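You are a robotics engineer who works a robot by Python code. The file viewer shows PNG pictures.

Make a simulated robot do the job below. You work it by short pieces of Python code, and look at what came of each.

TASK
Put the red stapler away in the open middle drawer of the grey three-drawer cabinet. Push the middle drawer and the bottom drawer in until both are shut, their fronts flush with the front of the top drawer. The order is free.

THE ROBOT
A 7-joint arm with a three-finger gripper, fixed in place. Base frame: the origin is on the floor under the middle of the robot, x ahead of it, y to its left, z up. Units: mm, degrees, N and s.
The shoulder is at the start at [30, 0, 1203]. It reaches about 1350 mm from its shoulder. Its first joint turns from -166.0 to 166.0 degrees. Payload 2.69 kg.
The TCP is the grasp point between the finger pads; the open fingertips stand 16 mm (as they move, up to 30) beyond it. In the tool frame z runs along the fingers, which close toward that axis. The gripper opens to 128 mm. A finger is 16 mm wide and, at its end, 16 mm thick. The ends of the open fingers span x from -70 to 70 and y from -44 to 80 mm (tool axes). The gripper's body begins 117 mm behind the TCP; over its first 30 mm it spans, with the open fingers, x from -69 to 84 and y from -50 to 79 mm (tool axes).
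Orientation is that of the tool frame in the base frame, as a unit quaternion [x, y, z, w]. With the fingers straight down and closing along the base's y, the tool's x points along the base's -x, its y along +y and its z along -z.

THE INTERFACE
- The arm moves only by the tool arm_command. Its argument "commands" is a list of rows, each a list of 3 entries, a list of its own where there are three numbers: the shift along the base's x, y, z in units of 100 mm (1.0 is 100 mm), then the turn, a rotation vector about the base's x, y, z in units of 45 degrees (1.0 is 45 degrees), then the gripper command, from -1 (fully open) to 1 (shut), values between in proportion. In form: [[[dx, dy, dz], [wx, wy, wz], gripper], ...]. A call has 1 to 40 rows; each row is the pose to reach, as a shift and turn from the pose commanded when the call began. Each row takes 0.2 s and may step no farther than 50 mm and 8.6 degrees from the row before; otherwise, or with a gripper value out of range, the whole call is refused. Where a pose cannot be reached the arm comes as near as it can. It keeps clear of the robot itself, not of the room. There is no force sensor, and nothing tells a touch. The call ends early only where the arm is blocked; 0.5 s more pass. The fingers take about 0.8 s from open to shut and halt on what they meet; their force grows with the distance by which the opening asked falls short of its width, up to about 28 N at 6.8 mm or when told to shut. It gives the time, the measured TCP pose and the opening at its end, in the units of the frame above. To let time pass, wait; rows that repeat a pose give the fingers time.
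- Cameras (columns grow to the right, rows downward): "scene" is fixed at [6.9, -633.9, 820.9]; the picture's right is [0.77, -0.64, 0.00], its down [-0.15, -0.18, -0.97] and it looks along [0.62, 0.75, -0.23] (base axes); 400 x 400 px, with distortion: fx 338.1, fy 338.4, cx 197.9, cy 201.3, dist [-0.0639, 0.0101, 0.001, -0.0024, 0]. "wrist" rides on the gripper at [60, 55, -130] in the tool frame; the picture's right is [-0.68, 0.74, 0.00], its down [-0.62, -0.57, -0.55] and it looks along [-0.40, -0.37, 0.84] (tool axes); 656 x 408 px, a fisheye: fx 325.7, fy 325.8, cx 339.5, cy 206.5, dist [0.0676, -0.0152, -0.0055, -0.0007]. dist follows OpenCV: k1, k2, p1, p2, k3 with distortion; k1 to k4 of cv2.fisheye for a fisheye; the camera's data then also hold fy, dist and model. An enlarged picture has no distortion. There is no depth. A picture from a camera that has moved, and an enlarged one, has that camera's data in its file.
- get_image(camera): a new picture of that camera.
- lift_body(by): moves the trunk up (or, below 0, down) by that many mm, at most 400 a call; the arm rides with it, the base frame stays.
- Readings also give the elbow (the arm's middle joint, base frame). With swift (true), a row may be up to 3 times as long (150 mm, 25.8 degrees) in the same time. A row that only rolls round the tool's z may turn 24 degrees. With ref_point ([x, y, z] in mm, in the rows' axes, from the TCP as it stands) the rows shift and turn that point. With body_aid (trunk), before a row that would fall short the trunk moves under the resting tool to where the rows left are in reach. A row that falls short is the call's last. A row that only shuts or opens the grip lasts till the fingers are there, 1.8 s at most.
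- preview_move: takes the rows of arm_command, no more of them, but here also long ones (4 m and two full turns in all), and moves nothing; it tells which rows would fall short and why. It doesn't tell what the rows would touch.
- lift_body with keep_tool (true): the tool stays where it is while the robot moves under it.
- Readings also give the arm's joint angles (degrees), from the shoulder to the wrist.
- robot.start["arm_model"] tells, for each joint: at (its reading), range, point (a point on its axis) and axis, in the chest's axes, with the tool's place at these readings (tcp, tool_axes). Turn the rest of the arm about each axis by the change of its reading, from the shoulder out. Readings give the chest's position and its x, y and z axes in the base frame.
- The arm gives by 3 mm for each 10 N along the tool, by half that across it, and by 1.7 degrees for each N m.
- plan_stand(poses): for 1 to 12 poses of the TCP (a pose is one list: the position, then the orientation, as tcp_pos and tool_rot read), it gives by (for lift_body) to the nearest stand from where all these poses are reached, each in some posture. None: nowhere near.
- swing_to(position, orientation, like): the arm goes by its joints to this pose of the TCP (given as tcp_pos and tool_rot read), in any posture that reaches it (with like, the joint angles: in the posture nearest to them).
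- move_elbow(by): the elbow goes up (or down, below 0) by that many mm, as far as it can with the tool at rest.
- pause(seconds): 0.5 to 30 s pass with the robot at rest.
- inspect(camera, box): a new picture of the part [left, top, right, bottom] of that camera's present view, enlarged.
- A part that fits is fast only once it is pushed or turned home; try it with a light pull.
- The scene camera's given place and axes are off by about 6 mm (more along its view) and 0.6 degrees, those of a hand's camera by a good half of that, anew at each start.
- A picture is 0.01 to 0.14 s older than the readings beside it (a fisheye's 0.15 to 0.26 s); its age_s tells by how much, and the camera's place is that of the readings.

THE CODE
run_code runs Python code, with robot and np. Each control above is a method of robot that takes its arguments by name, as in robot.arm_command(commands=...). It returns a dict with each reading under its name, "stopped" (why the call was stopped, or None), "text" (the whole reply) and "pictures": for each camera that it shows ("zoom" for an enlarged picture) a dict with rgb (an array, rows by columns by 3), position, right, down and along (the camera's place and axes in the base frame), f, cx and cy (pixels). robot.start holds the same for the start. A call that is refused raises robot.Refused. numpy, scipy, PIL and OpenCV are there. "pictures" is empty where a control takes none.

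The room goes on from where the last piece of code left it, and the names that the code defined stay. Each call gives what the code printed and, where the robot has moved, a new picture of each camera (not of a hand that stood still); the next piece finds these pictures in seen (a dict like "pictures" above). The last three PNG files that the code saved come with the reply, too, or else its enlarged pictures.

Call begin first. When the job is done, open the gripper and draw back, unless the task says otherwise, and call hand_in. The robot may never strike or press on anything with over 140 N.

Request:
begin()

```text
The code runs in /workdir/runs/start0.
clock: 0.0
tcp_pos: [707.6, 12.0, 987.9]
tool_rot: [0.0, 1.0, 0.0, 0.0]
finger_gap: 127.9
joint angles: [-0.9, 11.9, 38.7, 86.7, 0.0, 42.6, 0.9]
elbow: [327.5, 6.9, 1614.1]
trunk travel left (down, up): [-150.0, 200.0]
chest position: [-0.7, 0.6, 1202.8]
chest axes: [[1.0, 0.0, -0.0001], [0.0, 1.0, 0.0], [0.0001, 0.0, 1.0]]
at 0 s; pictures: scene, wrist
```

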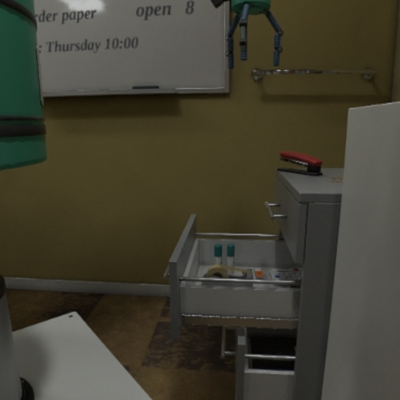

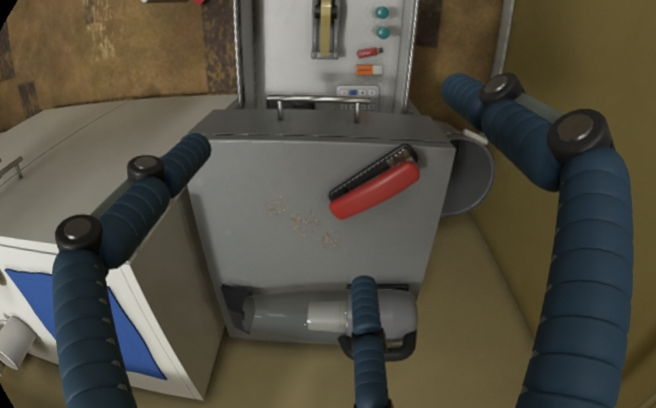

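```python
from PIL import Image
import cv2
s=robot.start
print({k:v for k,v in s.items() if k not in('pictures','text')})
for c,p in s['pictures'].items():
    print(c,{k:v for k,v in p.items() if k!='rgb'})
r=robot.inspect(camera='scene',box=[150,130,370,350])
print(r['text'])
r=robot.inspect(camera='wrist',box=[200,0,500,260])
print(r['text'])
```

```text
{'stopped': None, 'clock': 0.0, 'tcp_pos': [707.6, 12.0, 987.9], 'tool_rot': [0.0, 1.0, 0.0, 0.0], 'finger_gap': 127.9, 'joint angles': [-0.9, 11.9, 38.7, 86.7, 0.0, 42.6, 0.9], 'elbow': [327.5, 6.9, 1614.1], 'trunk travel left (down, up)': [-150.0, 200.0], 'chest position': [-0.7, 0.6, 1202.8], 'chest axes': [[1.0, 0.0, -0.0001], [0.0, 1.0, 0.0], [0.0001, 0.0, 1.0]], 'arm_model': {'at': [-0.92, 11.92, 38.73, 86.7, 0.0, 42.64, 0.92], 'range': [[-164.0, 164.0], [-84.0, 118.0], [-26.0, 95.0], [2.0, 147.0], [-164.0, 164.0], [-115.0, 115.0], [-172.0, 172.0]], 'point': [[29.9, 0.0, -177.7], [29.9, 0.0, 0.3], [86.8, 0.9, 269.9], [328.4, 4.8, 409.9], [471.8, 7.1, 320.6], [706.2, 10.9, 66.2], [706.2, 10.9, -3.8]], 'axis': [[0.0001, 0.0, -1.0], [-0.0161, 0.9999, 0.0], [-0.0161, 0.9999, 0.0], [-0.0161, 0.9999, 0.0], [0.6774, 0.0109, -0.7355], [-0.0161, 0.9999, 0.0], [0.0002, 0.0, -1.0]], 'slides': [False, False, False, False, False, False, False], 'tcp': [706.2, 10.9, -213.8], 'tool_axes': [[-1.0, -0.0001, -0.0002], [-0.0001, 1.0, 0.0], [0.0002, 0.0, -1.0]]}}
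scene {'position': array([   6.9, -633.9,  820.9]), 'right': array([ 0.7707, -0.6371,  0.    ]), 'down': array([-0.1452, -0.1756, -0.9737]), 'along': array([ 0.6204,  0.7505, -0.2279]), 'f': 338.1, 'cx': 197.9, 'cy': 201.3, 'fy': 338.4, 'dist': array([-0.0639,  0.0101,  0.001 , -0.0024,  0.    ]), 'model': 'radial', 'age_s': 0.083}
wrist {'position': array([ 647.6,   65.4, 1118.2]), 'right': array([6.753e-01, 7.375e-01, 1.000e-04]), 'down': array([ 0.6162, -0.5643,  0.5494]), 'along': array([ 0.4053, -0.3709, -0.8356]), 'f': 325.7, 'cx': 339.5, 'cy': 206.5, 'fy': 325.8, 'dist': array([ 0.0676, -0.0152, -0.0055, -0.0007]), 'model': 'fisheye', 'age_s': 0.216}
1.77 times; it has an f, cx and cy of its own
1.81 times; it has an f, cx and cy of its own
at 0 s; pictures: 002_zoom.png, 003_zoom.png
```

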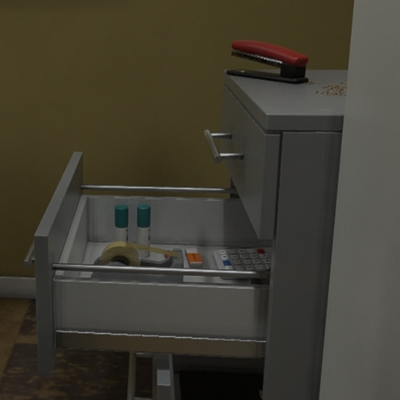

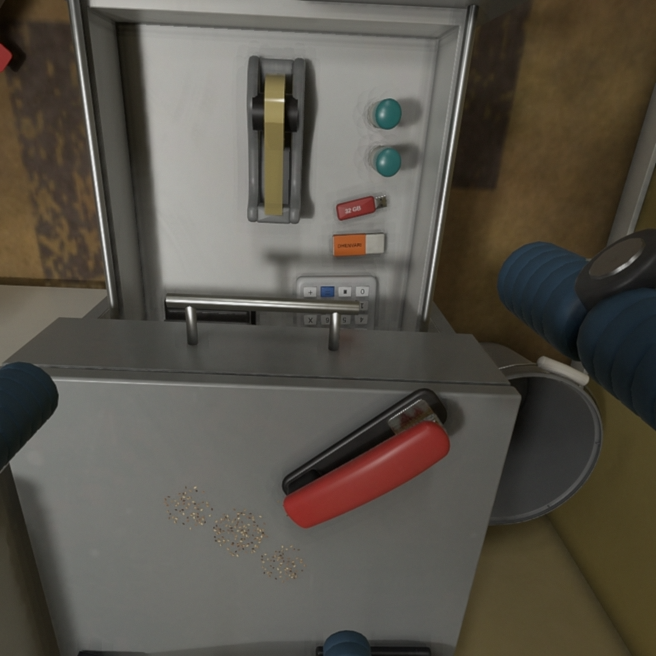

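```python
from scipy.spatial.transform import Rotation as R
def ray(p,u,v):
    f=p['f'];fy=p.get('fy',f);K=np.array([[f,0,p['cx']],[0,fy,p['cy']],[0,0,1.]])
    pt=np.array([[[u,v]]],float)
    m=p.get('model')
    if m=='fisheye':
        x,y=cv2.fisheye.undistortPoints(pt,K,np.array(p['dist'],float))[0,0]
    elif p.get('dist') is not None and m is not None:
        x,y=cv2.undistortPoints(pt,K,np.array(p['dist'],float))[0,0]
    else:
        x=(u-p['cx'])/f;y=(v-p['cy'])/fy
    d=x*np.array(p['right'])+y*np.array(p['down'])+np.array(p['along'])
    return np.array(p['position'],float),d/np.linalg.norm(d)
def proj(p,P):
    P=np.atleast_2d(P)-np.array(p['position'])
    c=np.stack([P@np.array(p['right']),P@np.array(p['down']),P@np.array(p['along'])],1)
    f=p['f'];fy=p.get('fy',f);K=np.array([[f,0,p['cx']],[0,fy,p['cy']],[0,0,1.]])
    m=p.get('model')
    if m=='fisheye':
        r=np.hypot(c[:,0],c[:,1]);th=np.arctan2(r,c[:,2]);k=p['dist']
        td=th*(1+k[0]*th**2+k[1]*th**4+k[2]*th**6+k[3]*th**8)
        return np.stack([f*td*c[:,0]/r+p['cx'],fy*td*c[:,1]/r+p['cy']],1)
    elif m is not None and p.get('dist') is not None:
        return cv2.projectPoints(c,np.zeros(3),np.zeros(3),K,np.array(p['dist'],float))[0][:,0]
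    return np.stack([f*c[:,0]/c[:,2]+p['cx'],fy*c[:,1]/c[:,2]+p['cy']],1)
def onz(p,u,v,z):
    o,d=ray(p,u,v);return o+d*(z-o[2])/d[2]
def tri(*obs):
    A=np.zeros((3,3));b=np.zeros(3);rs=[ray(*o) for o in obs]
    for o,d in rs:
        M=np.eye(3)-np.outer(d,d);A+=M;b+=M@o
    P=np.linalg.solve(A,b)
    return P,[float(np.linalg.norm(np.cross(P-o,d))) for o,d in rs]
np.set_printoptions(precision=1,suppress=True)
def zoom(cam,box):
    r=robot.inspect(camera=cam,box=box);return r['pictures']['zoom']
def save(p,name,k=1):
    im=Image.fromarray(p['rgb'])
    if k!=1: im=im.resize((im.width*k,im.height*k),Image.LANCZOS)
    im.save(name)
zs1=zoom('scene',[255,135,345,225]);print({k:v for k,v in zs1.items() if k!='rgb'})
zs2=zoom('scene',[155,200,315,400])
zw1=zoom('wrist',[200,0,500,260])
save(zs1,'a.png',2);save(zs2,'b.png',2);save(zw1,'c.png')
print(zs2['rgb'].shape)
```

```text
{'position': array([   6.9, -633.9,  820.9]), 'right': array([ 0.8, -0.6,  0. ]), 'down': array([-0.1, -0.2, -1. ]), 'along': array([ 0.6,  0.8, -0.2]), 'f': 1462.3, 'cx': -248.0, 'cy': 293.9, 'age_s': 0.083}
(400, 400, 3)
at 0 s; pictures: a.png, b.png, c.png
```

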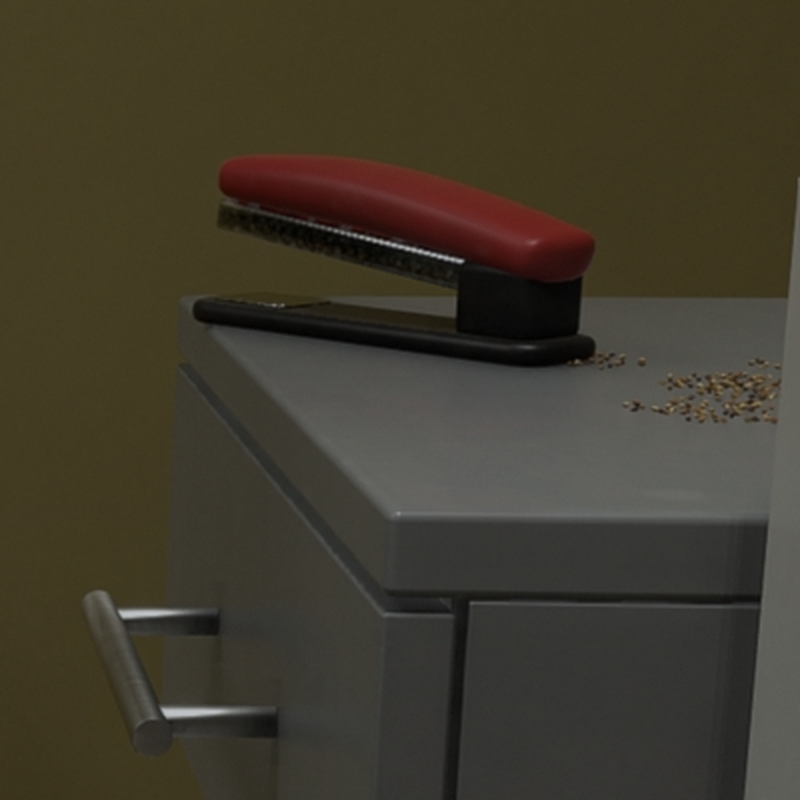

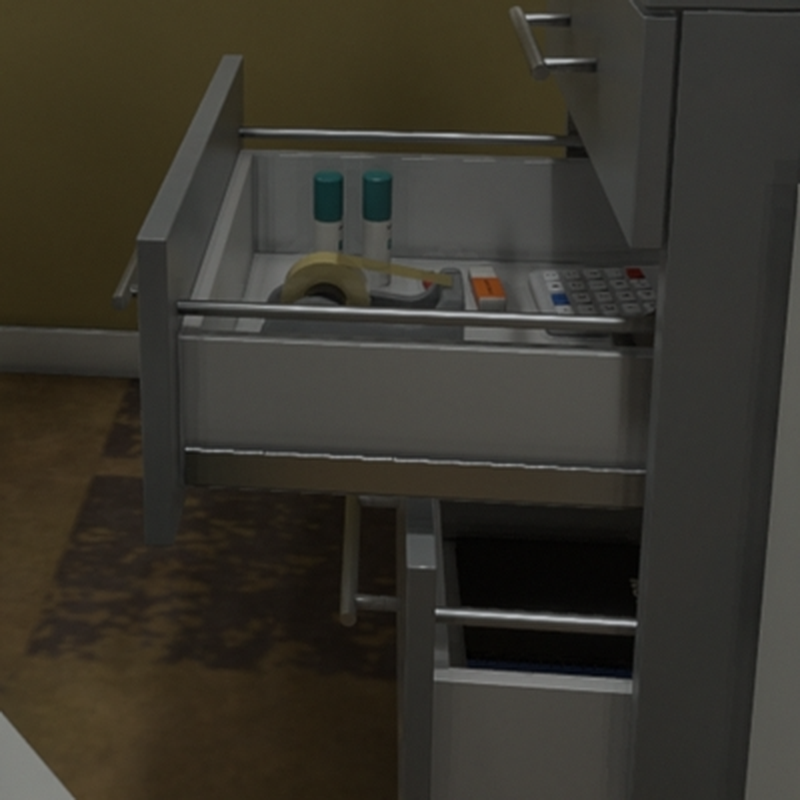

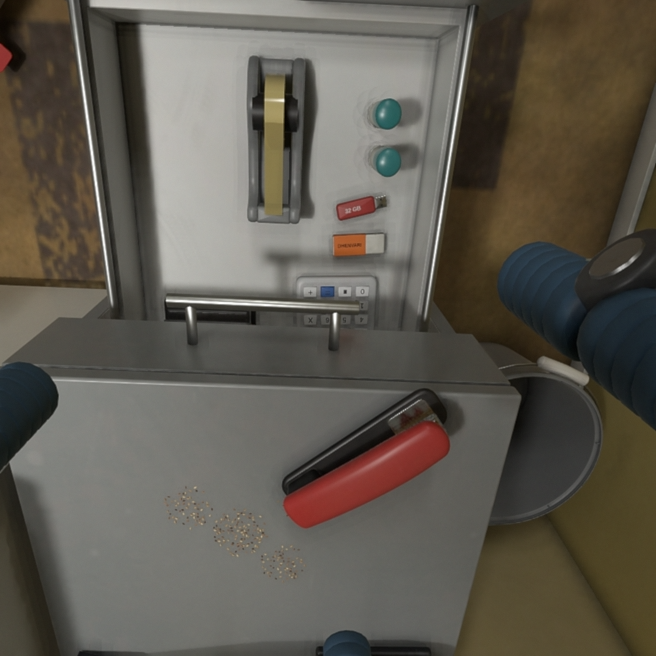

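```python
def T(n,*o):
    P,e=tri(*o);print(n,P,np.round(e,1));return P
c1=T('top far corner',(zs1,90.5,149.5),(zw1,519,391))
h1=T('handle near',(zs1,76.5,368),(zw1,166,301))
h2=T('handle far',(zs1,48,299),(zw1,366,305))
g1=T('glue1',(zs2,164,88),(zw1,388,113))
g2=T('glue2',(zs2,188.5,88),(zw1,388,161))
T('eraser',(zs2,244,142),(zw1,347,245))
T('blue key',(zs2,280,149.5),(zw1,327,291))
T('stapler rear',(zs1,280,122),(zw1,293,511))
T('stapler nose',(zs1,113,84),(zw1,444,436))
T('stapler base nose',(zs1,100,153),(zw1,437,398))
T('rail far',(zs2,120,66),(zw1,473,6))
d=h2-h1;print(np.degrees(np.arctan2(d[1],d[0])),np.linalg.norm(d))
```

```text
top far corner [909.3  64.3 671.1] [8.2 8.2]
handle near [ 670.5 -119.5  583.6] [5.3 5.3]
handle far [795.6   7.3 582.3] [8.1 8.1]
glue1 [707.8 123.9 434.3] [8.2 8.2]
glue2 [739.8  99.  433.4] [8.4 8.4]
eraser [785.5  13.3 353.1] [7.7 7.7]
blue key [809.9 -40.3 351.8] [7.7 7.7]
stapler rear [ 849.3 -130.3  712.9] [6. 6.]
stapler nose [865.8   8.1 728.5] [2.8 2.8]
stapler base nose [862.6  15.4 678.6] [4.2 4.2]
rail far [695.4 224.9 449.9] [8.6 8.6]
45.37133235638049 178.14710597596473
at 0 s; pictures: none, as the robot has not moved
```

```python
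cur={'p':np.array([707.6,12.0,987.9]),'R':R.from_quat([0,1,0,0]),'g':-1.0}
last={}
def rows_to(p,Rt=None,g=None,step=40,astep=7,ease=True):
    p=np.array(p,float);Rt=cur['R'] if Rt is None else Rt;g=cur['g'] if g is None else g
    dp=p-cur['p'];rv=(Rt*cur['R'].inv()).as_rotvec(degrees=True)
    n=max(1,int(np.ceil(max(np.linalg.norm(dp)/step,np.linalg.norm(rv)/astep))))
    return [[list(dp*(i/n)/100),list(rv*(i/n)/45),float(g)] for i in range(1,n+1)]
def show(r):
    print('t',r['clock'],'tcp',r['tcp_pos'],'q',r['tool_rot'],'gap',r['finger_gap'],'J',r['joint angles'],'elb',r['elbow'],'stopped',r['stopped'])
def sync(r):
    cur['p']=np.array(r['tcp_pos'],float);cur['R']=R.from_quat(r['tool_rot'])
def go(p=None,Rt=None,g=None,step=40,astep=7,hold=0,verbose=True):
    p=cur['p'].copy() if p is None else np.array(p,float)
    Rt=cur['R'] if Rt is None else Rt;g=cur['g'] if g is None else g
    while True:
        rows=rows_to(p,Rt,g,step,astep)
        part=len(rows)+hold>40
        rr=rows[:35] if part and len(rows)>35 else (rows if part else rows+[rows[-1]]*hold)
        r=robot.arm_command(commands=rr)
        last['r']=r;cur['g']=g
        if r['stopped']:
            print('STOPPED',r['text']);sync(r);return r
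        cur['p']=cur['p']+np.array(rr[-1][0])*100;cur['R']=R.from_rotvec(np.array(rr[-1][1])*45,degrees=True)*cur['R']
        if len(rr)>=len(rows):break
    if verbose:
        show(r);print('   err',np.array(r['tcp_pos'])-cur['p'],np.round((R.from_quat(r['tool_rot'])*cur['R'].inv()).magnitude()*57.3,2))
    return r
def prev(p,Rt=None):
    Rt=cur['R'] if Rt is None else Rt
    rv=(Rt*cur['R'].inv()).as_rotvec(degrees=True)
    r=robot.preview_move(commands=[[list((np.array(p)-cur['p'])/100),list(rv/45),cur['g']]]);print(r['text']);return r
def img(cam='wrist'):
    r=robot.get_image(camera=cam);p=r['pictures'][cam];return p
R0=R.from_quat([0,1,0,0])
def Rz(a):return R.from_euler('z',a,degrees=True)
V={}
V[0]=robot.start['pictures']['wrist']
r=go([540,170,930]);print(r['pictures'].keys())
V[1]=img();
save(V[1],'a.png',2)
```

```text
t 1.9 tcp [538.7, 169.4, 931.5] q [0.0, 1.0, -0.001, 0.001] gap 127.9 J [-18.5, 1.7, 46.1, 102.3, -0.3, 29.8, 18.8] elb [258.6, 76.8, 1627.7] stopped None
   err [-1.3 -0.6  1.5] 0.16
dict_keys([])
at 2 s; pictures: scene, wrist, a.png
```

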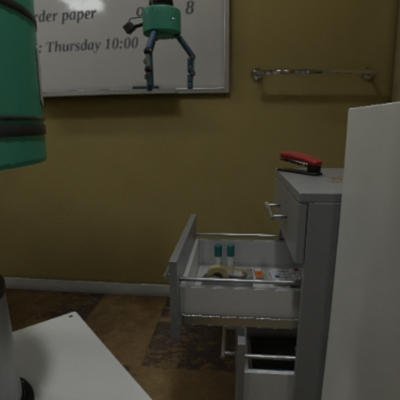

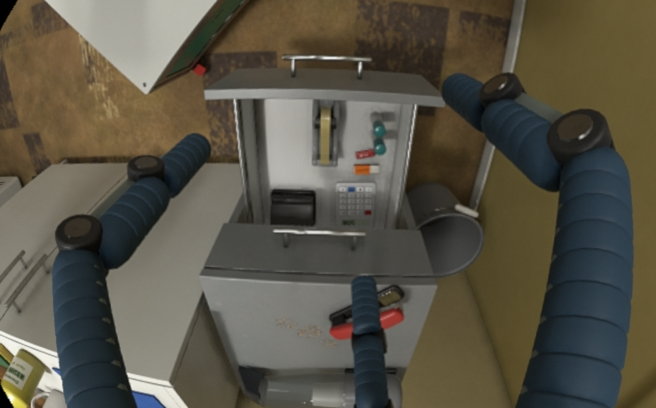

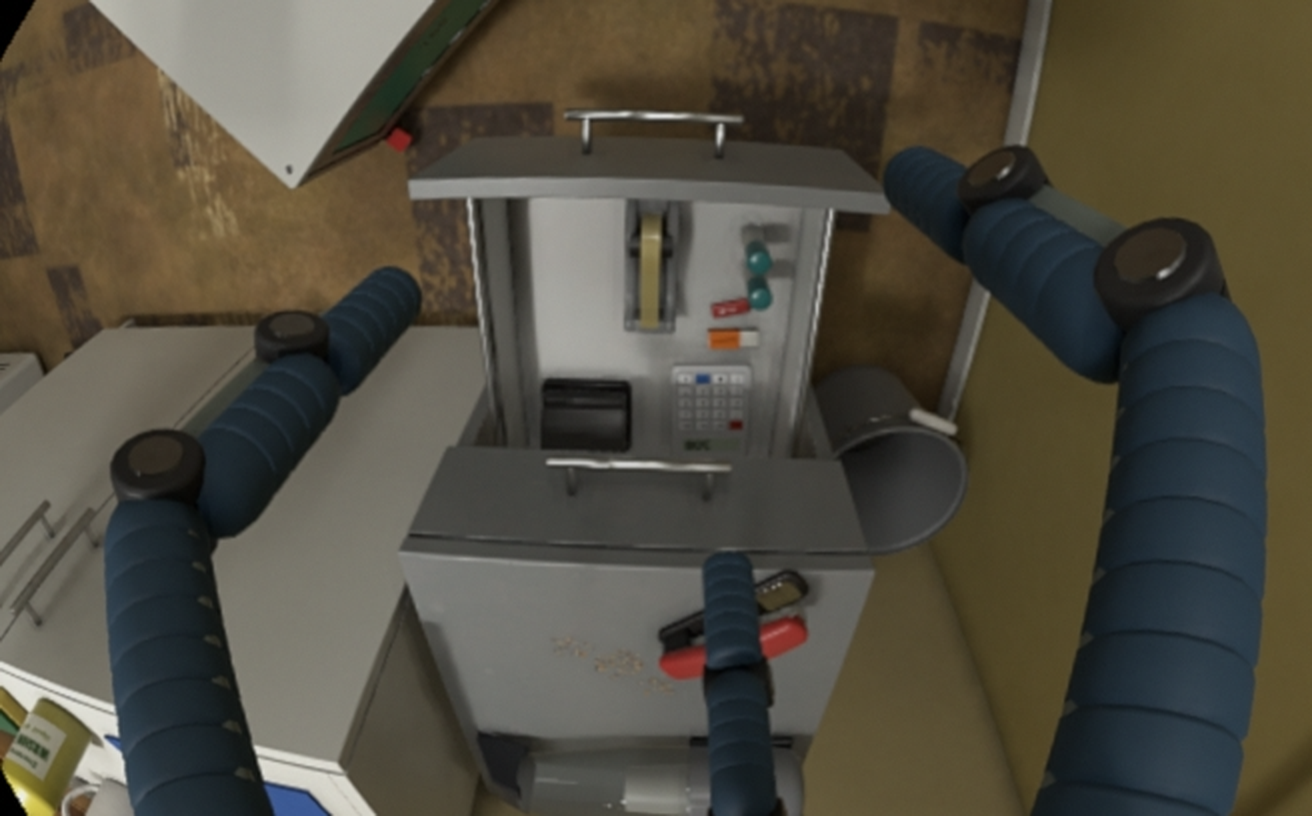

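```python
views=[]
def grab(box=[170,0,510,340]):
    r=robot.get_image(camera='wrist');f=r['pictures']['wrist']
    z=zoom('wrist',box)
    rd=last['r']
    views.append({'full':f,'z':z,'tcp':np.array(r.get('tcp_pos',rd['tcp_pos'])),'q':np.array(r.get('tool_rot',rd['tool_rot']))})
    return z,r
z,r=grab();print(r.keys());save(z,'a.png')
go([600,60,900],Rz(40)*R0,hold=2);z,_=grab();save(z,'b.png')
go([690,90,900],Rz(-40)*R0,hold=2);z,_=grab();save(z,'c.png')
```

```text
dict_keys(['stopped', 'text', 'taken', 'pictures'])
t 3.8 tcp [600.2, 59.0, 899.1] q [-0.342, 0.94, 0.0, 0.0] gap 127.9 J [-5.9, 7.5, 46.2, 97.1, 0.0, 29.2, -34.0] elb [312.0, 28.3, 1601.7] stopped None
   err [ 0.2 -1.  -0.9] 0.01
t 6.6 tcp [689.4, 89.7, 899.3] q [0.342, 0.94, 0.0, 0.0] gap 127.9 J [-7.7, 16.6, 42.0, 86.5, -0.1, 35.0, 47.7] elb [365.4, 44.8, 1570.8] stopped None
   err [-0.6 -0.3 -0.7] 0.01
at 7 s; pictures: scene, wrist, a.png, b.png, c.png
```

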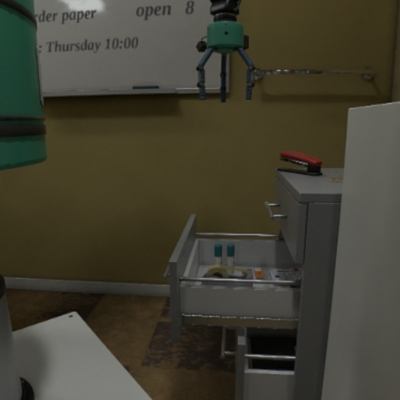

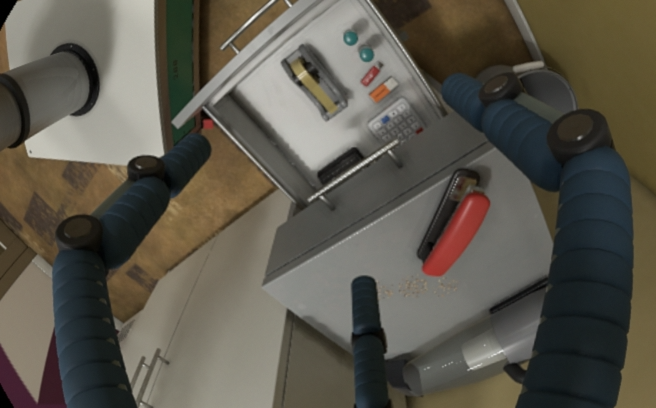

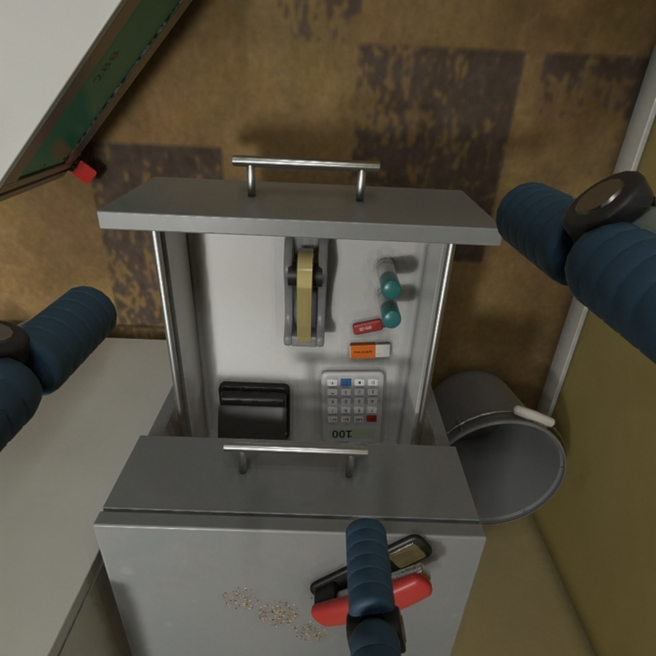

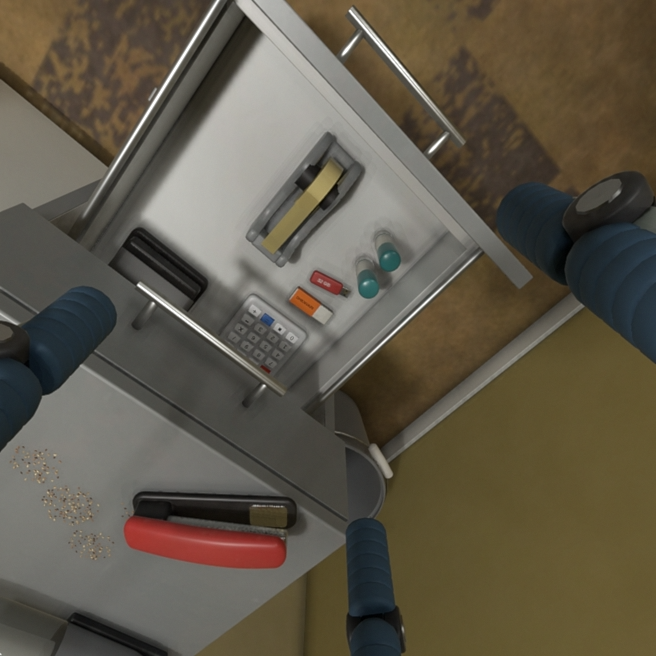

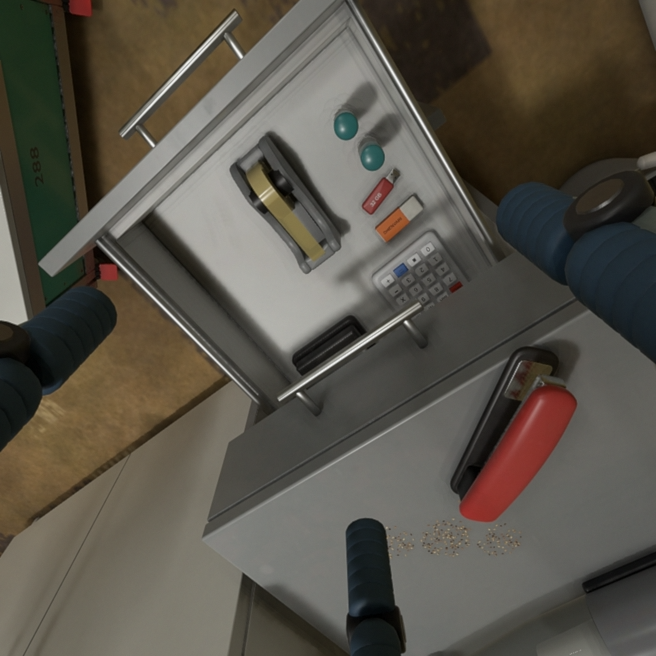

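```python
from scipy.optimize import least_squares
Z=[zw1]+[v['z'] for v in views]
def feats(p):
    g=cv2.cvtColor(p['rgb'],cv2.COLOR_RGB2GRAY)
    g=cv2.createCLAHE(3.0,(6,6)).apply(g)
    g=cv2.resize(g,None,fx=2,fy=2,interpolation=cv2.INTER_CUBIC)
    k,d=cv2.SIFT_create(contrastThreshold=0.02).detectAndCompute(g,None)
    return (np.array([x.pt for x in k])+0.5)/2-0.5,d
def corr(p,x):
    M=np.stack([p['right'],p['down'],p['along']],1)
    M2=M@R.from_rotvec(x[:3],degrees=True).as_matrix()
    q=dict(p);q['right'],q['down'],q['along']=M2.T;q['position']=np.array(p['position'])+M@x[3:6]
    return q
def rays(p,uv):
    d=((uv[:,0]-p['cx'])/p['f'])[:,None]*p['right']+((uv[:,1]-p['cy'])/p['f'])[:,None]*p['down']+p['along']
    return np.array(p['position']),d/np.linalg.norm(d,axis=1)[:,None]
def epi(pa,pb,ua,ub):
    oa,da=rays(pa,ua);ob,db=rays(pb,ub);b=ob-oa;b=b/np.linalg.norm(b)
    n=np.cross(b,da);m=np.cross(b,db)
    return (n*db).sum(1)/np.sqrt((n*n).sum(1)+(m*m).sum(1))*600
def matchall(Z):
    F=[feats(p) for p in Z];Ms=[]
    for i in range(len(Z)):
        for j in range(i+1,len(Z)):
            m=cv2.BFMatcher().knnMatch(F[i][1],F[j][1],k=2)
            m=[a for a,b in m if a.distance<0.75*b.distance]
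            if not m: continue
            ua=F[i][0][[a.queryIdx for a in m]];ub=F[j][0][[a.trainIdx for a in m]]
            e=epi(Z[i],Z[j],ua,ub);ok=(abs(e)<8)&(np.linalg.norm(ua-ub,axis=1)>4)
            Ms.append((i,j,ua[ok],ub[ok]));print(i,j,len(m),ok.sum(),np.round(np.median(e[ok]),2) if ok.any() else None)
    return Ms
Ms=matchall(Z)
def res(x):
    C=[corr(p,x) for p in Z]
    return np.concatenate([epi(C[i],C[j],a,b) for i,j,a,b in Ms if len(a)]+[x[:3]/0.35*0.5,x[3:]/3*0.5])
o=least_squares(res,np.zeros(6),loss='soft_l1',f_scale=0.4);X=o.x
print(np.round(X,2).tolist(),np.median(abs(res(np.zeros(6)))),np.median(abs(o.fun)))
```

```text
0 1 198 143 0.16
0 2 243 167 1.33
0 3 220 178 -0.65
1 2 295 209 0.29
1 3 174 117 -1.46
2 3 228 126 -0.3
[-0.13, 0.29, -0.2, -3.15, -0.42, 1.02] 0.6873131380667599 0.4271572533293277
at 7 s; pictures: none, as the robot has not moved
```

```python
C=[corr(p,X) for p in Z]
a,b,c,d=C
P={}
P['hn']=T('top handle near',(a,166,301),(b,224,449),(c,139,286),(d,279,400))
P['hf']=T('top handle far',(a,366,305),(b,368,452),(c,285,392),(d,421,306))
P['mn']=T('mid handle near',(b,233,160),(c,351,10),(d,122,135))
P['mf']=T('mid handle far',(b,380,166),(c,463,143),(d,237,13))
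P['cn']=T('top near corner',(b,95,523),(d,202,538))
P['cf']=T('top far corner',(a,519,391),(b,486,536))
P['key']=T('blue key',(a,327,291),(b,346,382),(c,267,319),(d,400,271))
P['er']=T('eraser',(a,347,245),(b,363,351),(c,304,301),(d,392,225))
P['g1']=T('glue1',(a,388,113),(b,391,288),(c,389,259),(d,346,125))
P['fn']=T('front near outer top',(b,98,211),(d,39,264))
P['fni']=T('front near inner top',(b,101,227),(d,51,276))
P['ff']=T('front far outer top',(b,501,231),(c,532,277))
P['ffi']=T('front far inner top',(b,499,245),(c,518,289))
for k in [('hn','hf'),('mn','mf'),('cn','cf'),('fn','ff')]:
    dd=P[k[1]]-P[k[0]];print(k,np.degrees(np.arctan2(dd[1],dd[0])),np.linalg.norm(dd))
```

```text
top handle near [ 667.  -113.1  593.6] [0.7 1.1 0.9 1. ]
top handle far [784.5   8.3 593.2] [5.  1.7 1.8 3.4]
mid handle near [467.3  84.5 416.2] [1.2 0.8 1.7]
mid handle far [585.1 204.6 415. ] [1.8 0.8 1.6]
top near corner [ 606.6 -230.2  677.6] [1.8 1.8]
top far corner [895.8  69.5 682.5] [0.5 0.5]
blue key [804.  -35.8 358.3] [0.7 2.4 0.5 2.7]
eraser [782.2  17.9 350.2] [1.4 2.4 0.6 1.1]
glue1 [701.9 126.8 433.6] [0.7 1.1 1.1 0.7]
front near outer top [406.7 -33.5 512.8] [1.5 1.5]
front near inner top [418.2 -43.6 515.3] [1.6 1.6]
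front far outer top [699.4 262.9 520.7] [0.4 0.4]
front far inner top [715.2 254.4 510.6] [0.7 0.7]
('hn', 'hf') 45.92857436531811 168.95017128925898
('mn', 'mf') 45.56736759381184 168.20107179228287
('cn', 'cf') 46.011131369195745 416.49330317653977
('fn', 'ff') 45.359989829330054 416.60368577461446
at 7 s; pictures: none, as the robot has not moved
```

```python
yaw=45.7
U=np.array([np.cos(np.radians(yaw)),np.sin(np.radians(yaw)),0]);W=np.array([-U[1],U[0],0]);O=np.array([751.2,-80.3,0])
def cab(P):P=np.array(P)-O;return np.array([P@U,P@W,P[2]])
def wor(u,w,z):return O+u*U+w*W+np.array([0,0,z])
for k,v in P.items():print(k,cab(v))
def zoomat(Pw,half):
    f=robot.get_image(camera='wrist')['pictures']['wrist']
    u,v=proj(corr(f,X),Pw)[0]
    u=np.clip(u,half,656-half);v=np.clip(v,half,408-half)
    return corr(zoom('wrist',[int(u-half),int(v-half),int(u+half),int(v+half)]),X)
Sc=np.array([858,-58,700])
s1=zoomat(Sc,70);save(s1,'a.png')
go([830,-20,870],Rz(45)*R0,hold=2)
s2=zoomat(Sc,90);save(s2,'b.png')
print(s1['position'],s2['position'])
```

```text
hn [-82.2  37.4 593.6]
hf [ 86.7  38.1 593.2]
mn [-80.3 318.3 416.2]
mf [ 87.9 317.9 415. ]
cn [-208.3   -1.2  677.6]
cf [208.2   1.1 682.5]
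key [ 68.7  -6.7 358.3]
er [ 91.9  46.3 350.2]
g1 [113.8 179.9 433.6]
fn [-207.1  279.2  512.8]
fni [-206.3  263.9  515.3]
ff [209.4 276.8 520.7]
ffi [214.4 259.6 510.6]
t 10.0 tcp [829.6, -20.2, 870.6] q [-0.382, 0.924, -0.001, -0.001] gap 127.9 J [1.4, 32.9, 35.2, 69.2, -0.2, 42.7, -46.2] elb [452.9, -7.6, 1496.9] stopped None
   err [-0.4 -0.2  0.6] 0.18
[ 676.3  167.9 1029.2] [748.2 -27.9 997.7]
at 10 s; pictures: scene, wrist, a.png, b.png
```

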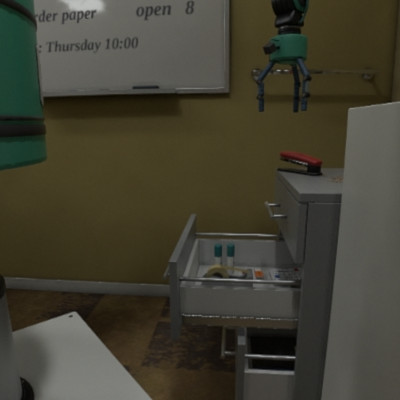

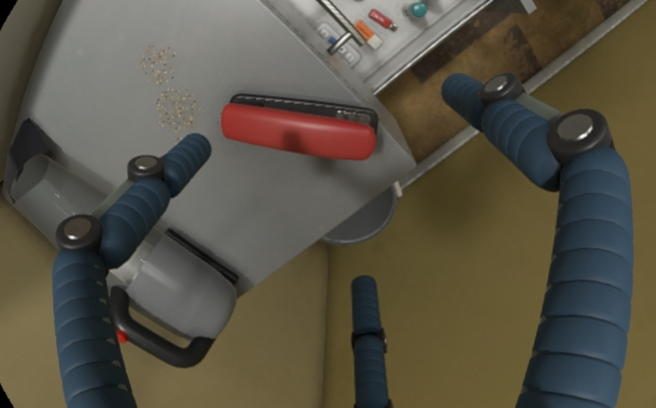

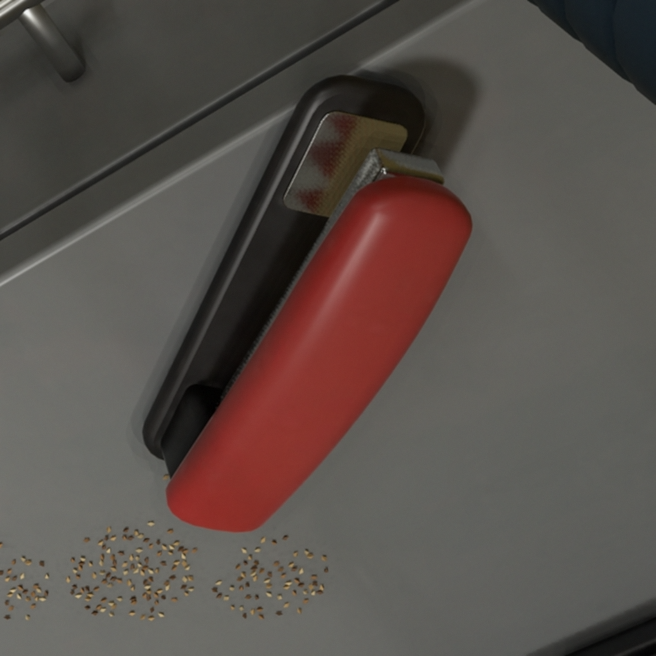

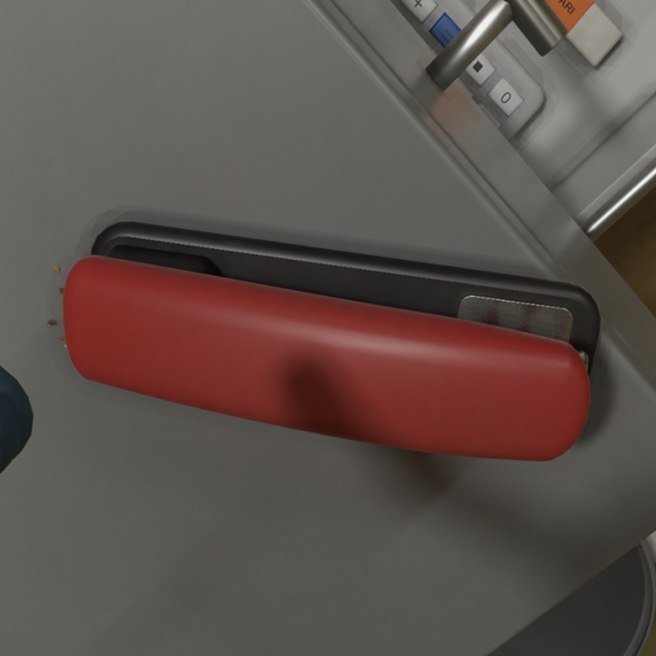

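```python
go([795,-90,870],Rz(-98)*R0,hold=2)
s3=zoomat(Sc,90);save(s3,'a.png')
go([856,-58,850],hold=2)
s4=zoomat(Sc,100);save(s4,'b.png')
print(s3['position'],s4['position'])
```

```text
t 14.8 tcp [794.0, -91.4, 870.9] q [0.755, 0.656, 0.0, -0.002] gap 127.9 J [6.8, 29.7, 36.7, 73.5, 0.1, 40.2, 91.1] elb [434.1, -49.2, 1510.6] stopped None
   err [-1.  -1.4  0.9] 0.23
t 15.9 tcp [854.3, -59.3, 850.9] q [0.754, 0.656, 0.0, -0.002] gap 127.9 J [4.1, 37.7, 33.3, 65.3, 0.1, 43.8, 93.7] elb [474.3, -33.6, 1466.1] stopped None
   err [-1.7 -1.3  0.9] 0.23
[855.7 -37.8 998.9] [916.5  -6.1 979.1]
at 16 s; pictures: scene, wrist, a.png, b.png
```

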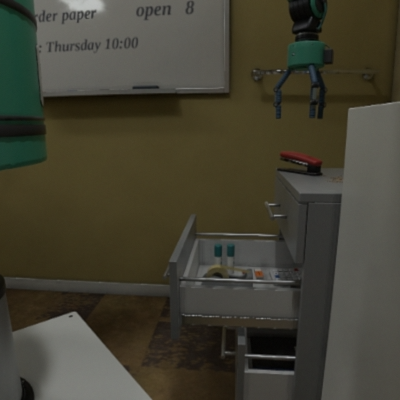

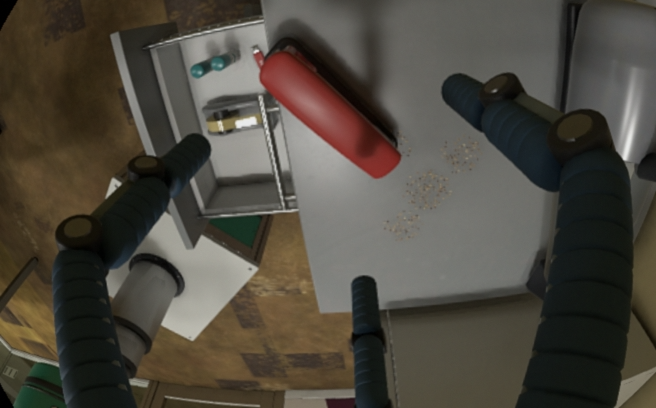

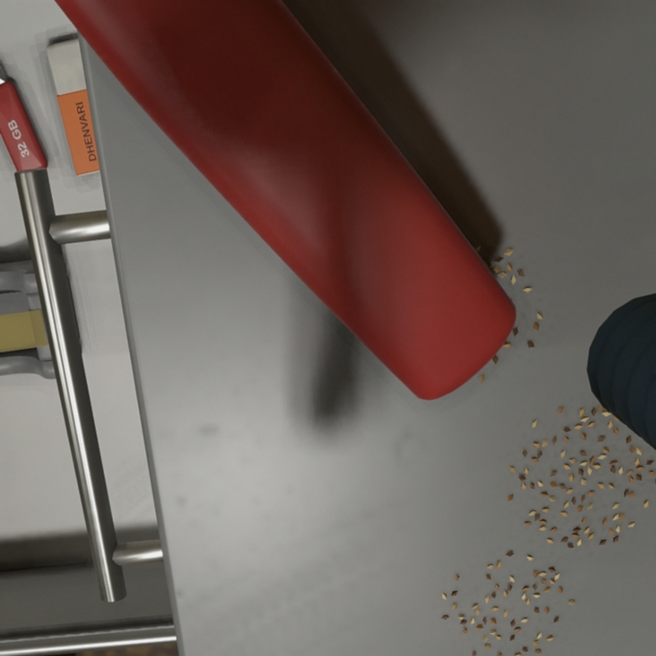

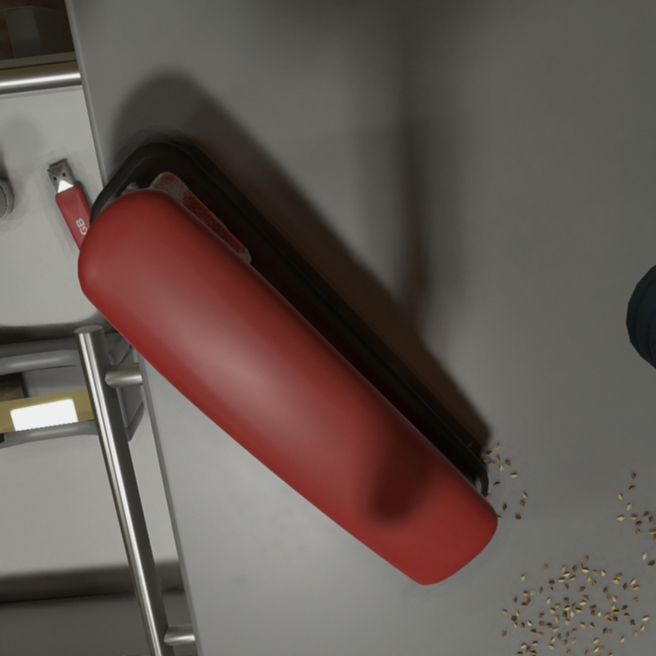

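```python
def ortho(p,org,e1,e2,r1,r2,k=3,grid=20):
    a=np.arange(r1[0],r1[1],1/k);b=np.arange(r2[1],r2[0],-1/k)
    A,B=np.meshgrid(a,b);Pw=np.array(org)+A.reshape(-1,1)*e1+B.reshape(-1,1)*e2
    uv=proj(p,Pw).astype(np.float32)
    im=cv2.remap(p['rgb'],uv[:,0].reshape(A.shape),uv[:,1].reshape(A.shape),cv2.INTER_LINEAR)
    if grid:
        im=(255*(im/255.)**0.75).astype(np.uint8);ov=im.copy()
        for x in range(int(np.ceil(r1[0]/grid)*grid),int(r1[1]),grid):
            c=int((x-r1[0])*k);cv2.line(ov,(c,0),(c,im.shape[0]),(0,255,255),1);cv2.putText(im,str(x),(c+2,12),0,0.4,(255,255,0),1)
        for y in range(int(np.ceil(r2[0]/grid)*grid),int(r2[1]),grid):
            c=int((r2[1]-y)*k);cv2.line(ov,(0,c),(im.shape[1],c),(0,255,255),1);cv2.putText(im,str(y),(2,c-2),0,0.4,(255,255,0),1)
        im=cv2.addWeighted(im,0.72,ov,0.28,0)
    return im
ex,ey,ez=np.eye(3)
def g(im):
    x=cv2.cvtColor(im,cv2.COLOR_RGB2GRAY).astype(np.float32);return x-cv2.GaussianBlur(x,(0,0),6)
for z in range(672,690,2):
    ims=[g(ortho(p,[0,0,z],ex,ey,(790,860),(-200,-150),3,0)) for p in (s1,s3,s4)]
    print(z,[np.round(cv2.phaseCorrelate(ims[i],ims[j])[0],1)/3 for i,j in((0,1),(0,2),(1,2))])
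ims=[ortho(p,[0,0,684],ex,ey,(790,920),(-180,50),3) for p in (s1,s2,s4)]
Image.fromarray(np.hstack(ims)).save('a.png')
ims=[ortho(p,[0,0,722],ex,ey,(790,920),(-180,50),3) for p in (s3,s2,s4)]
Image.fromarray(np.hstack(ims)).save('b.png')
```

```text
672 [array([-7.3, -9.8]), array([-0.3, -5.7]), array([-2.9,  3.5])]
674 [array([-6.2, -8.8]), array([ 0.1, -8.5]), array([-2.5,  3.2])]
676 [array([-5.1, -7.7]), array([-7.3, -4.8]), array([-2.1,  3. ])]
678 [array([-4.1, -6.5]), array([-5.9, -3.9]), array([-1.7,  2.7])]
680 [array([-3.1, -5.4]), array([30.1, -0.1]), array([-1.2,  2.4])]
682 [array([-1.9, -4.4]), array([-2.8, -2.1]), array([-0.9,  2.2])]
684 [array([-0.9, -3.2]), array([-1.3, -1.4]), array([-0.4,  1.9])]
686 [array([ 0.1, -2.1]), array([ 0.1, -0.5]), array([0. , 1.5])]
688 [array([ 1.1, -1.1]), array([1.5, 0.3]), array([0.5, 1.2])]
at 16 s; pictures: a.png, b.png
```

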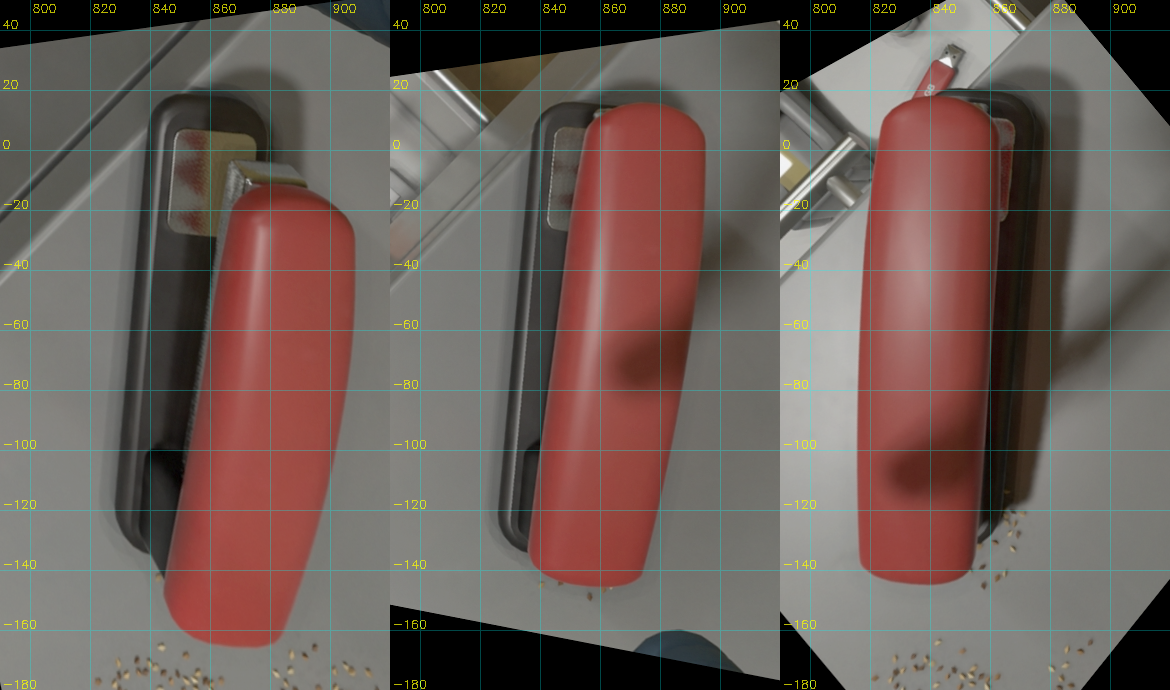

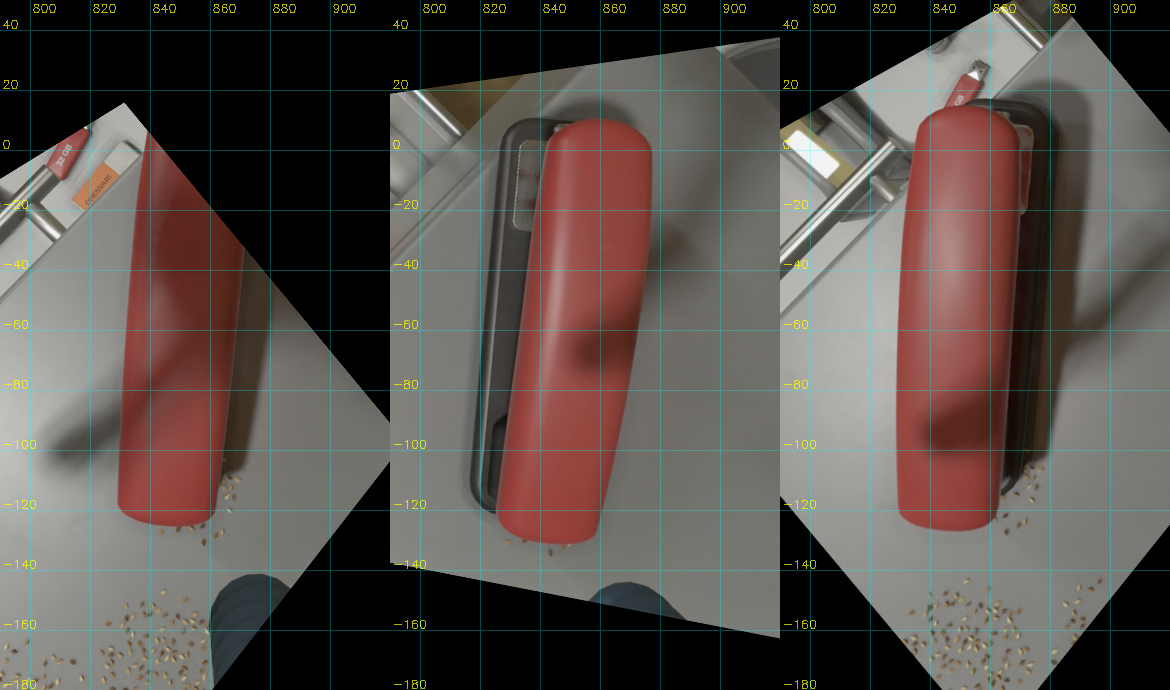

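```python
def uncorr(p,x):
    M2=np.stack([p['right'],p['down'],p['along']],1)
    M=M2@R.from_rotvec(x[:3],degrees=True).as_matrix().T
    q=dict(p);q['right'],q['down'],q['along']=M.T;q['position']=np.array(p['position'])-M@x[3:6]
    return q
X0=X.copy()
Z=[zw1]+[v['z'] for v in views]+[uncorr(p,X0) for p in (s1,s2,s3,s4)]
def epi(pa,pb,ua,ub):
    oa,da=rays(pa,ua);ob,db=rays(pb,ub);b=ob-oa
    if np.linalg.norm(b)<10: return np.full(len(ua),99.)
    b=b/np.linalg.norm(b)
    n=np.cross(b,da);m=np.cross(b,db)
    return (n*db).sum(1)/np.sqrt((n*n).sum(1)+(m*m).sum(1))*600
import io,contextlib
with contextlib.redirect_stdout(io.StringIO()): Ms=matchall(Z)
Ms=[m for m in Ms if len(m[2])>=8];print([(m[0],m[1],len(m[2])) for m in Ms])
grp=[0,1,2,3,3,4,5,6]
def cams(x):return [corr(p,x[:6]+x[6+6*grp[i]:12+6*grp[i]]) for i,p in enumerate(Z)]
def res(x):
    C=cams(x);e=x[6:].reshape(-1,6)
    return np.concatenate([epi(C[i],C[j],a,b)/0.3 for i,j,a,b in Ms])
def full(x):
    r=res(x);r=np.sign(r)*np.sqrt(np.log1p(r*r))*0.7;e=x[6:].reshape(-1,6)
    return np.concatenate([r,x[:3]/0.35,x[3:6]/3,(e[:,:3]/0.06).ravel(),(e[:,3:]/0.5).ravel()])
o=least_squares(full,np.r_[X0,np.zeros(42)],max_nfev=60)
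print(np.round(o.x.reshape(-1,6),2).tolist(),np.median(abs(res(o.x)))*0.3)
C=cams(o.x);X=o.x[:6]
for z in range(678,690,2):
    ims=[g(ortho(p,[0,0,z],ex,ey,(790,860),(-200,-150),3,0)) for p in (C[4],C[6],C[7])]
    print(z,[np.round(cv2.phaseCorrelate(ims[i],ims[j])[0],1)/3 for i,j in((0,1),(0,2),(1,2))])
```

```text
[(0, 1, 143), (0, 2, 167), (0, 3, 178), (0, 4, 17), (0, 5, 30), (1, 2, 209), (1, 3, 117), (1, 4, 21), (2, 3, 126), (2, 5, 17), (2, 7, 12), (3, 5, 12), (3, 6, 14), (3, 7, 13), (4, 6, 9), (4, 7, 10), (5, 6, 15), (6, 7, 118)]
[[-0.04, -0.01, -0.11, -0.91, 1.66, 1.03], [-0.01, -0.04, 0.03, -0.48, -0.17, -0.17], [-0.13, -0.06, -0.06, 0.45, 0.33, -0.28], [0.08, 0.06, -0.03, -0.37, -0.39, 0.16], [0.08, 0.02, 0.05, 0.22, -0.06, 0.16], [-0.02, 0.03, -0.0, 0.26, 0.22, 0.17], [-0.02, 0.0, -0.0, 0.31, 0.27, -0.17], [0.01, -0.02, 0.02, -0.43, -0.16, 0.15]] 0.15104411024435363
678 [array([-4.6, -5.1]), array([-6.8, -3.6]), array([-2.2,  1.4])]
680 [array([-3.6, -3.9]), array([-5.3, -2.8]), array([-1.7,  1.2])]
682 [array([-2.5, -2.7]), array([-3.8, -1.8]), array([-1.3,  0.7])]
684 [array([-1.5, -1.6]), array([-2.3, -1.1]), array([-0.8,  0.5])]
686 [array([-0.5, -0.4]), array([-0.8, -0.3]), array([-0.4,  0.3])]
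688 [array([0.6, 0.5]), array([0.6, 0.5]), array([ 0., -0.])]
at 16 s; pictures: none, as the robot has not moved
```

```python
a,b,c,d=C[:4];s1,s2,s3,s4=C[4:]
P['hn']=T('top handle near',(a,166,301),(b,224,449),(c,139,286),(d,279,400))
P['hf']=T('top handle far',(b,368,452),(c,285,392),(d,421,306))
P['mn']=T('mid handle near',(b,233,160),(c,351,10),(d,122,135))
P['mf']=T('mid handle far',(b,380,166),(c,463,143),(d,237,13))
P['cn']=T('top near corner',(b,95,523),(d,202,538))
P['cf']=T('top far corner',(a,519,391),(b,486,536))
P['key']=T('blue key',(a,327,291),(b,346,382),(c,267,319),(d,400,271))
P['er']=T('eraser',(a,347,245),(b,363,351),(c,304,301),(d,392,225))
P['g1']=T('glue1',(a,388,113),(b,391,288),(c,389,259),(d,346,125))
P['fn']=T('front near outer top',(b,98,211),(d,39,264))
P['fni']=T('front near inner top',(b,101,227),(d,51,276))
P['ff']=T('front far outer top',(b,501,231),(c,532,277))
P['ffi']=T('front far inner top',(b,499,245),(c,518,289))
for k,v in P.items():print(k,cab(v))
ims=[ortho(p,[0,0,692],ex,ey,(790,920),(-180,50),3) for p in (s1,s2,s4)]
Image.fromarray(np.hstack(ims)).save('a.png')
ims=[ortho(p,wor(0,0,348),U,W,(-220,220),(-80,320),1.5,40) for p in (a,c)]
Image.fromarray(np.hstack(ims)).save('b.png')
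ims=[ortho(p,wor(0,0,348),U,W,(-220,220),(-80,320),1.5,40) for p in (b,d)]
Image.fromarray(np.hstack(ims)).save('c.png')
```

```text
top handle near [ 666.7 -112.7  596.8] [1.2 0.3 1.  0.6]
top handle far [784.7   5.5 593.2] [0.2 1.7 1.8]
mid handle near [468.1  84.6 420.6] [0.4 0.6 0.6]
mid handle far [585.8 203.7 418.5] [0.7 0.4 0.3]
top near corner [ 606.7 -229.1  680.8] [0.4 0.4]
top far corner [895.1  67.8 685.6] [0.6 0.6]
blue key [802.6 -36.7 362. ] [0.2 0.9 0.6 1.1]
eraser [781.1  16.8 354. ] [1.8 1.6 0.4 0.6]
glue1 [702.  125.8 436.7] [0.4 0.7 0.8 0.6]
front near outer top [408.  -32.5 517.2] [0.2 0.2]
front near inner top [419.4 -42.7 519.7] [0.2 0.2]
front far outer top [698. 260. 528.] [0.2 0.2]
front far inner top [713.5 251.5 518.1] [0.1 0.1]
hn [-82.2  37.9 596.8]
hf [ 84.8  36.  593.2]
mn [-79.7 317.8 420.6]
mf [ 87.7 316.8 418.5]
cn [-207.4   -0.5  680.8]
cf [206.5   0.4 685.6]
key [ 67.1  -6.3 362. ]
er [ 90.4  46.4 354. ]
g1 [113.1 179.2 436.7]
fn [-205.5  279.   517.2]
fni [-204.8  263.8  519.7]
ff [206.4 275.7 528. ]
ffi [211.1 258.8 518.1]
at 16 s; pictures: a.png, b.png, c.png
```

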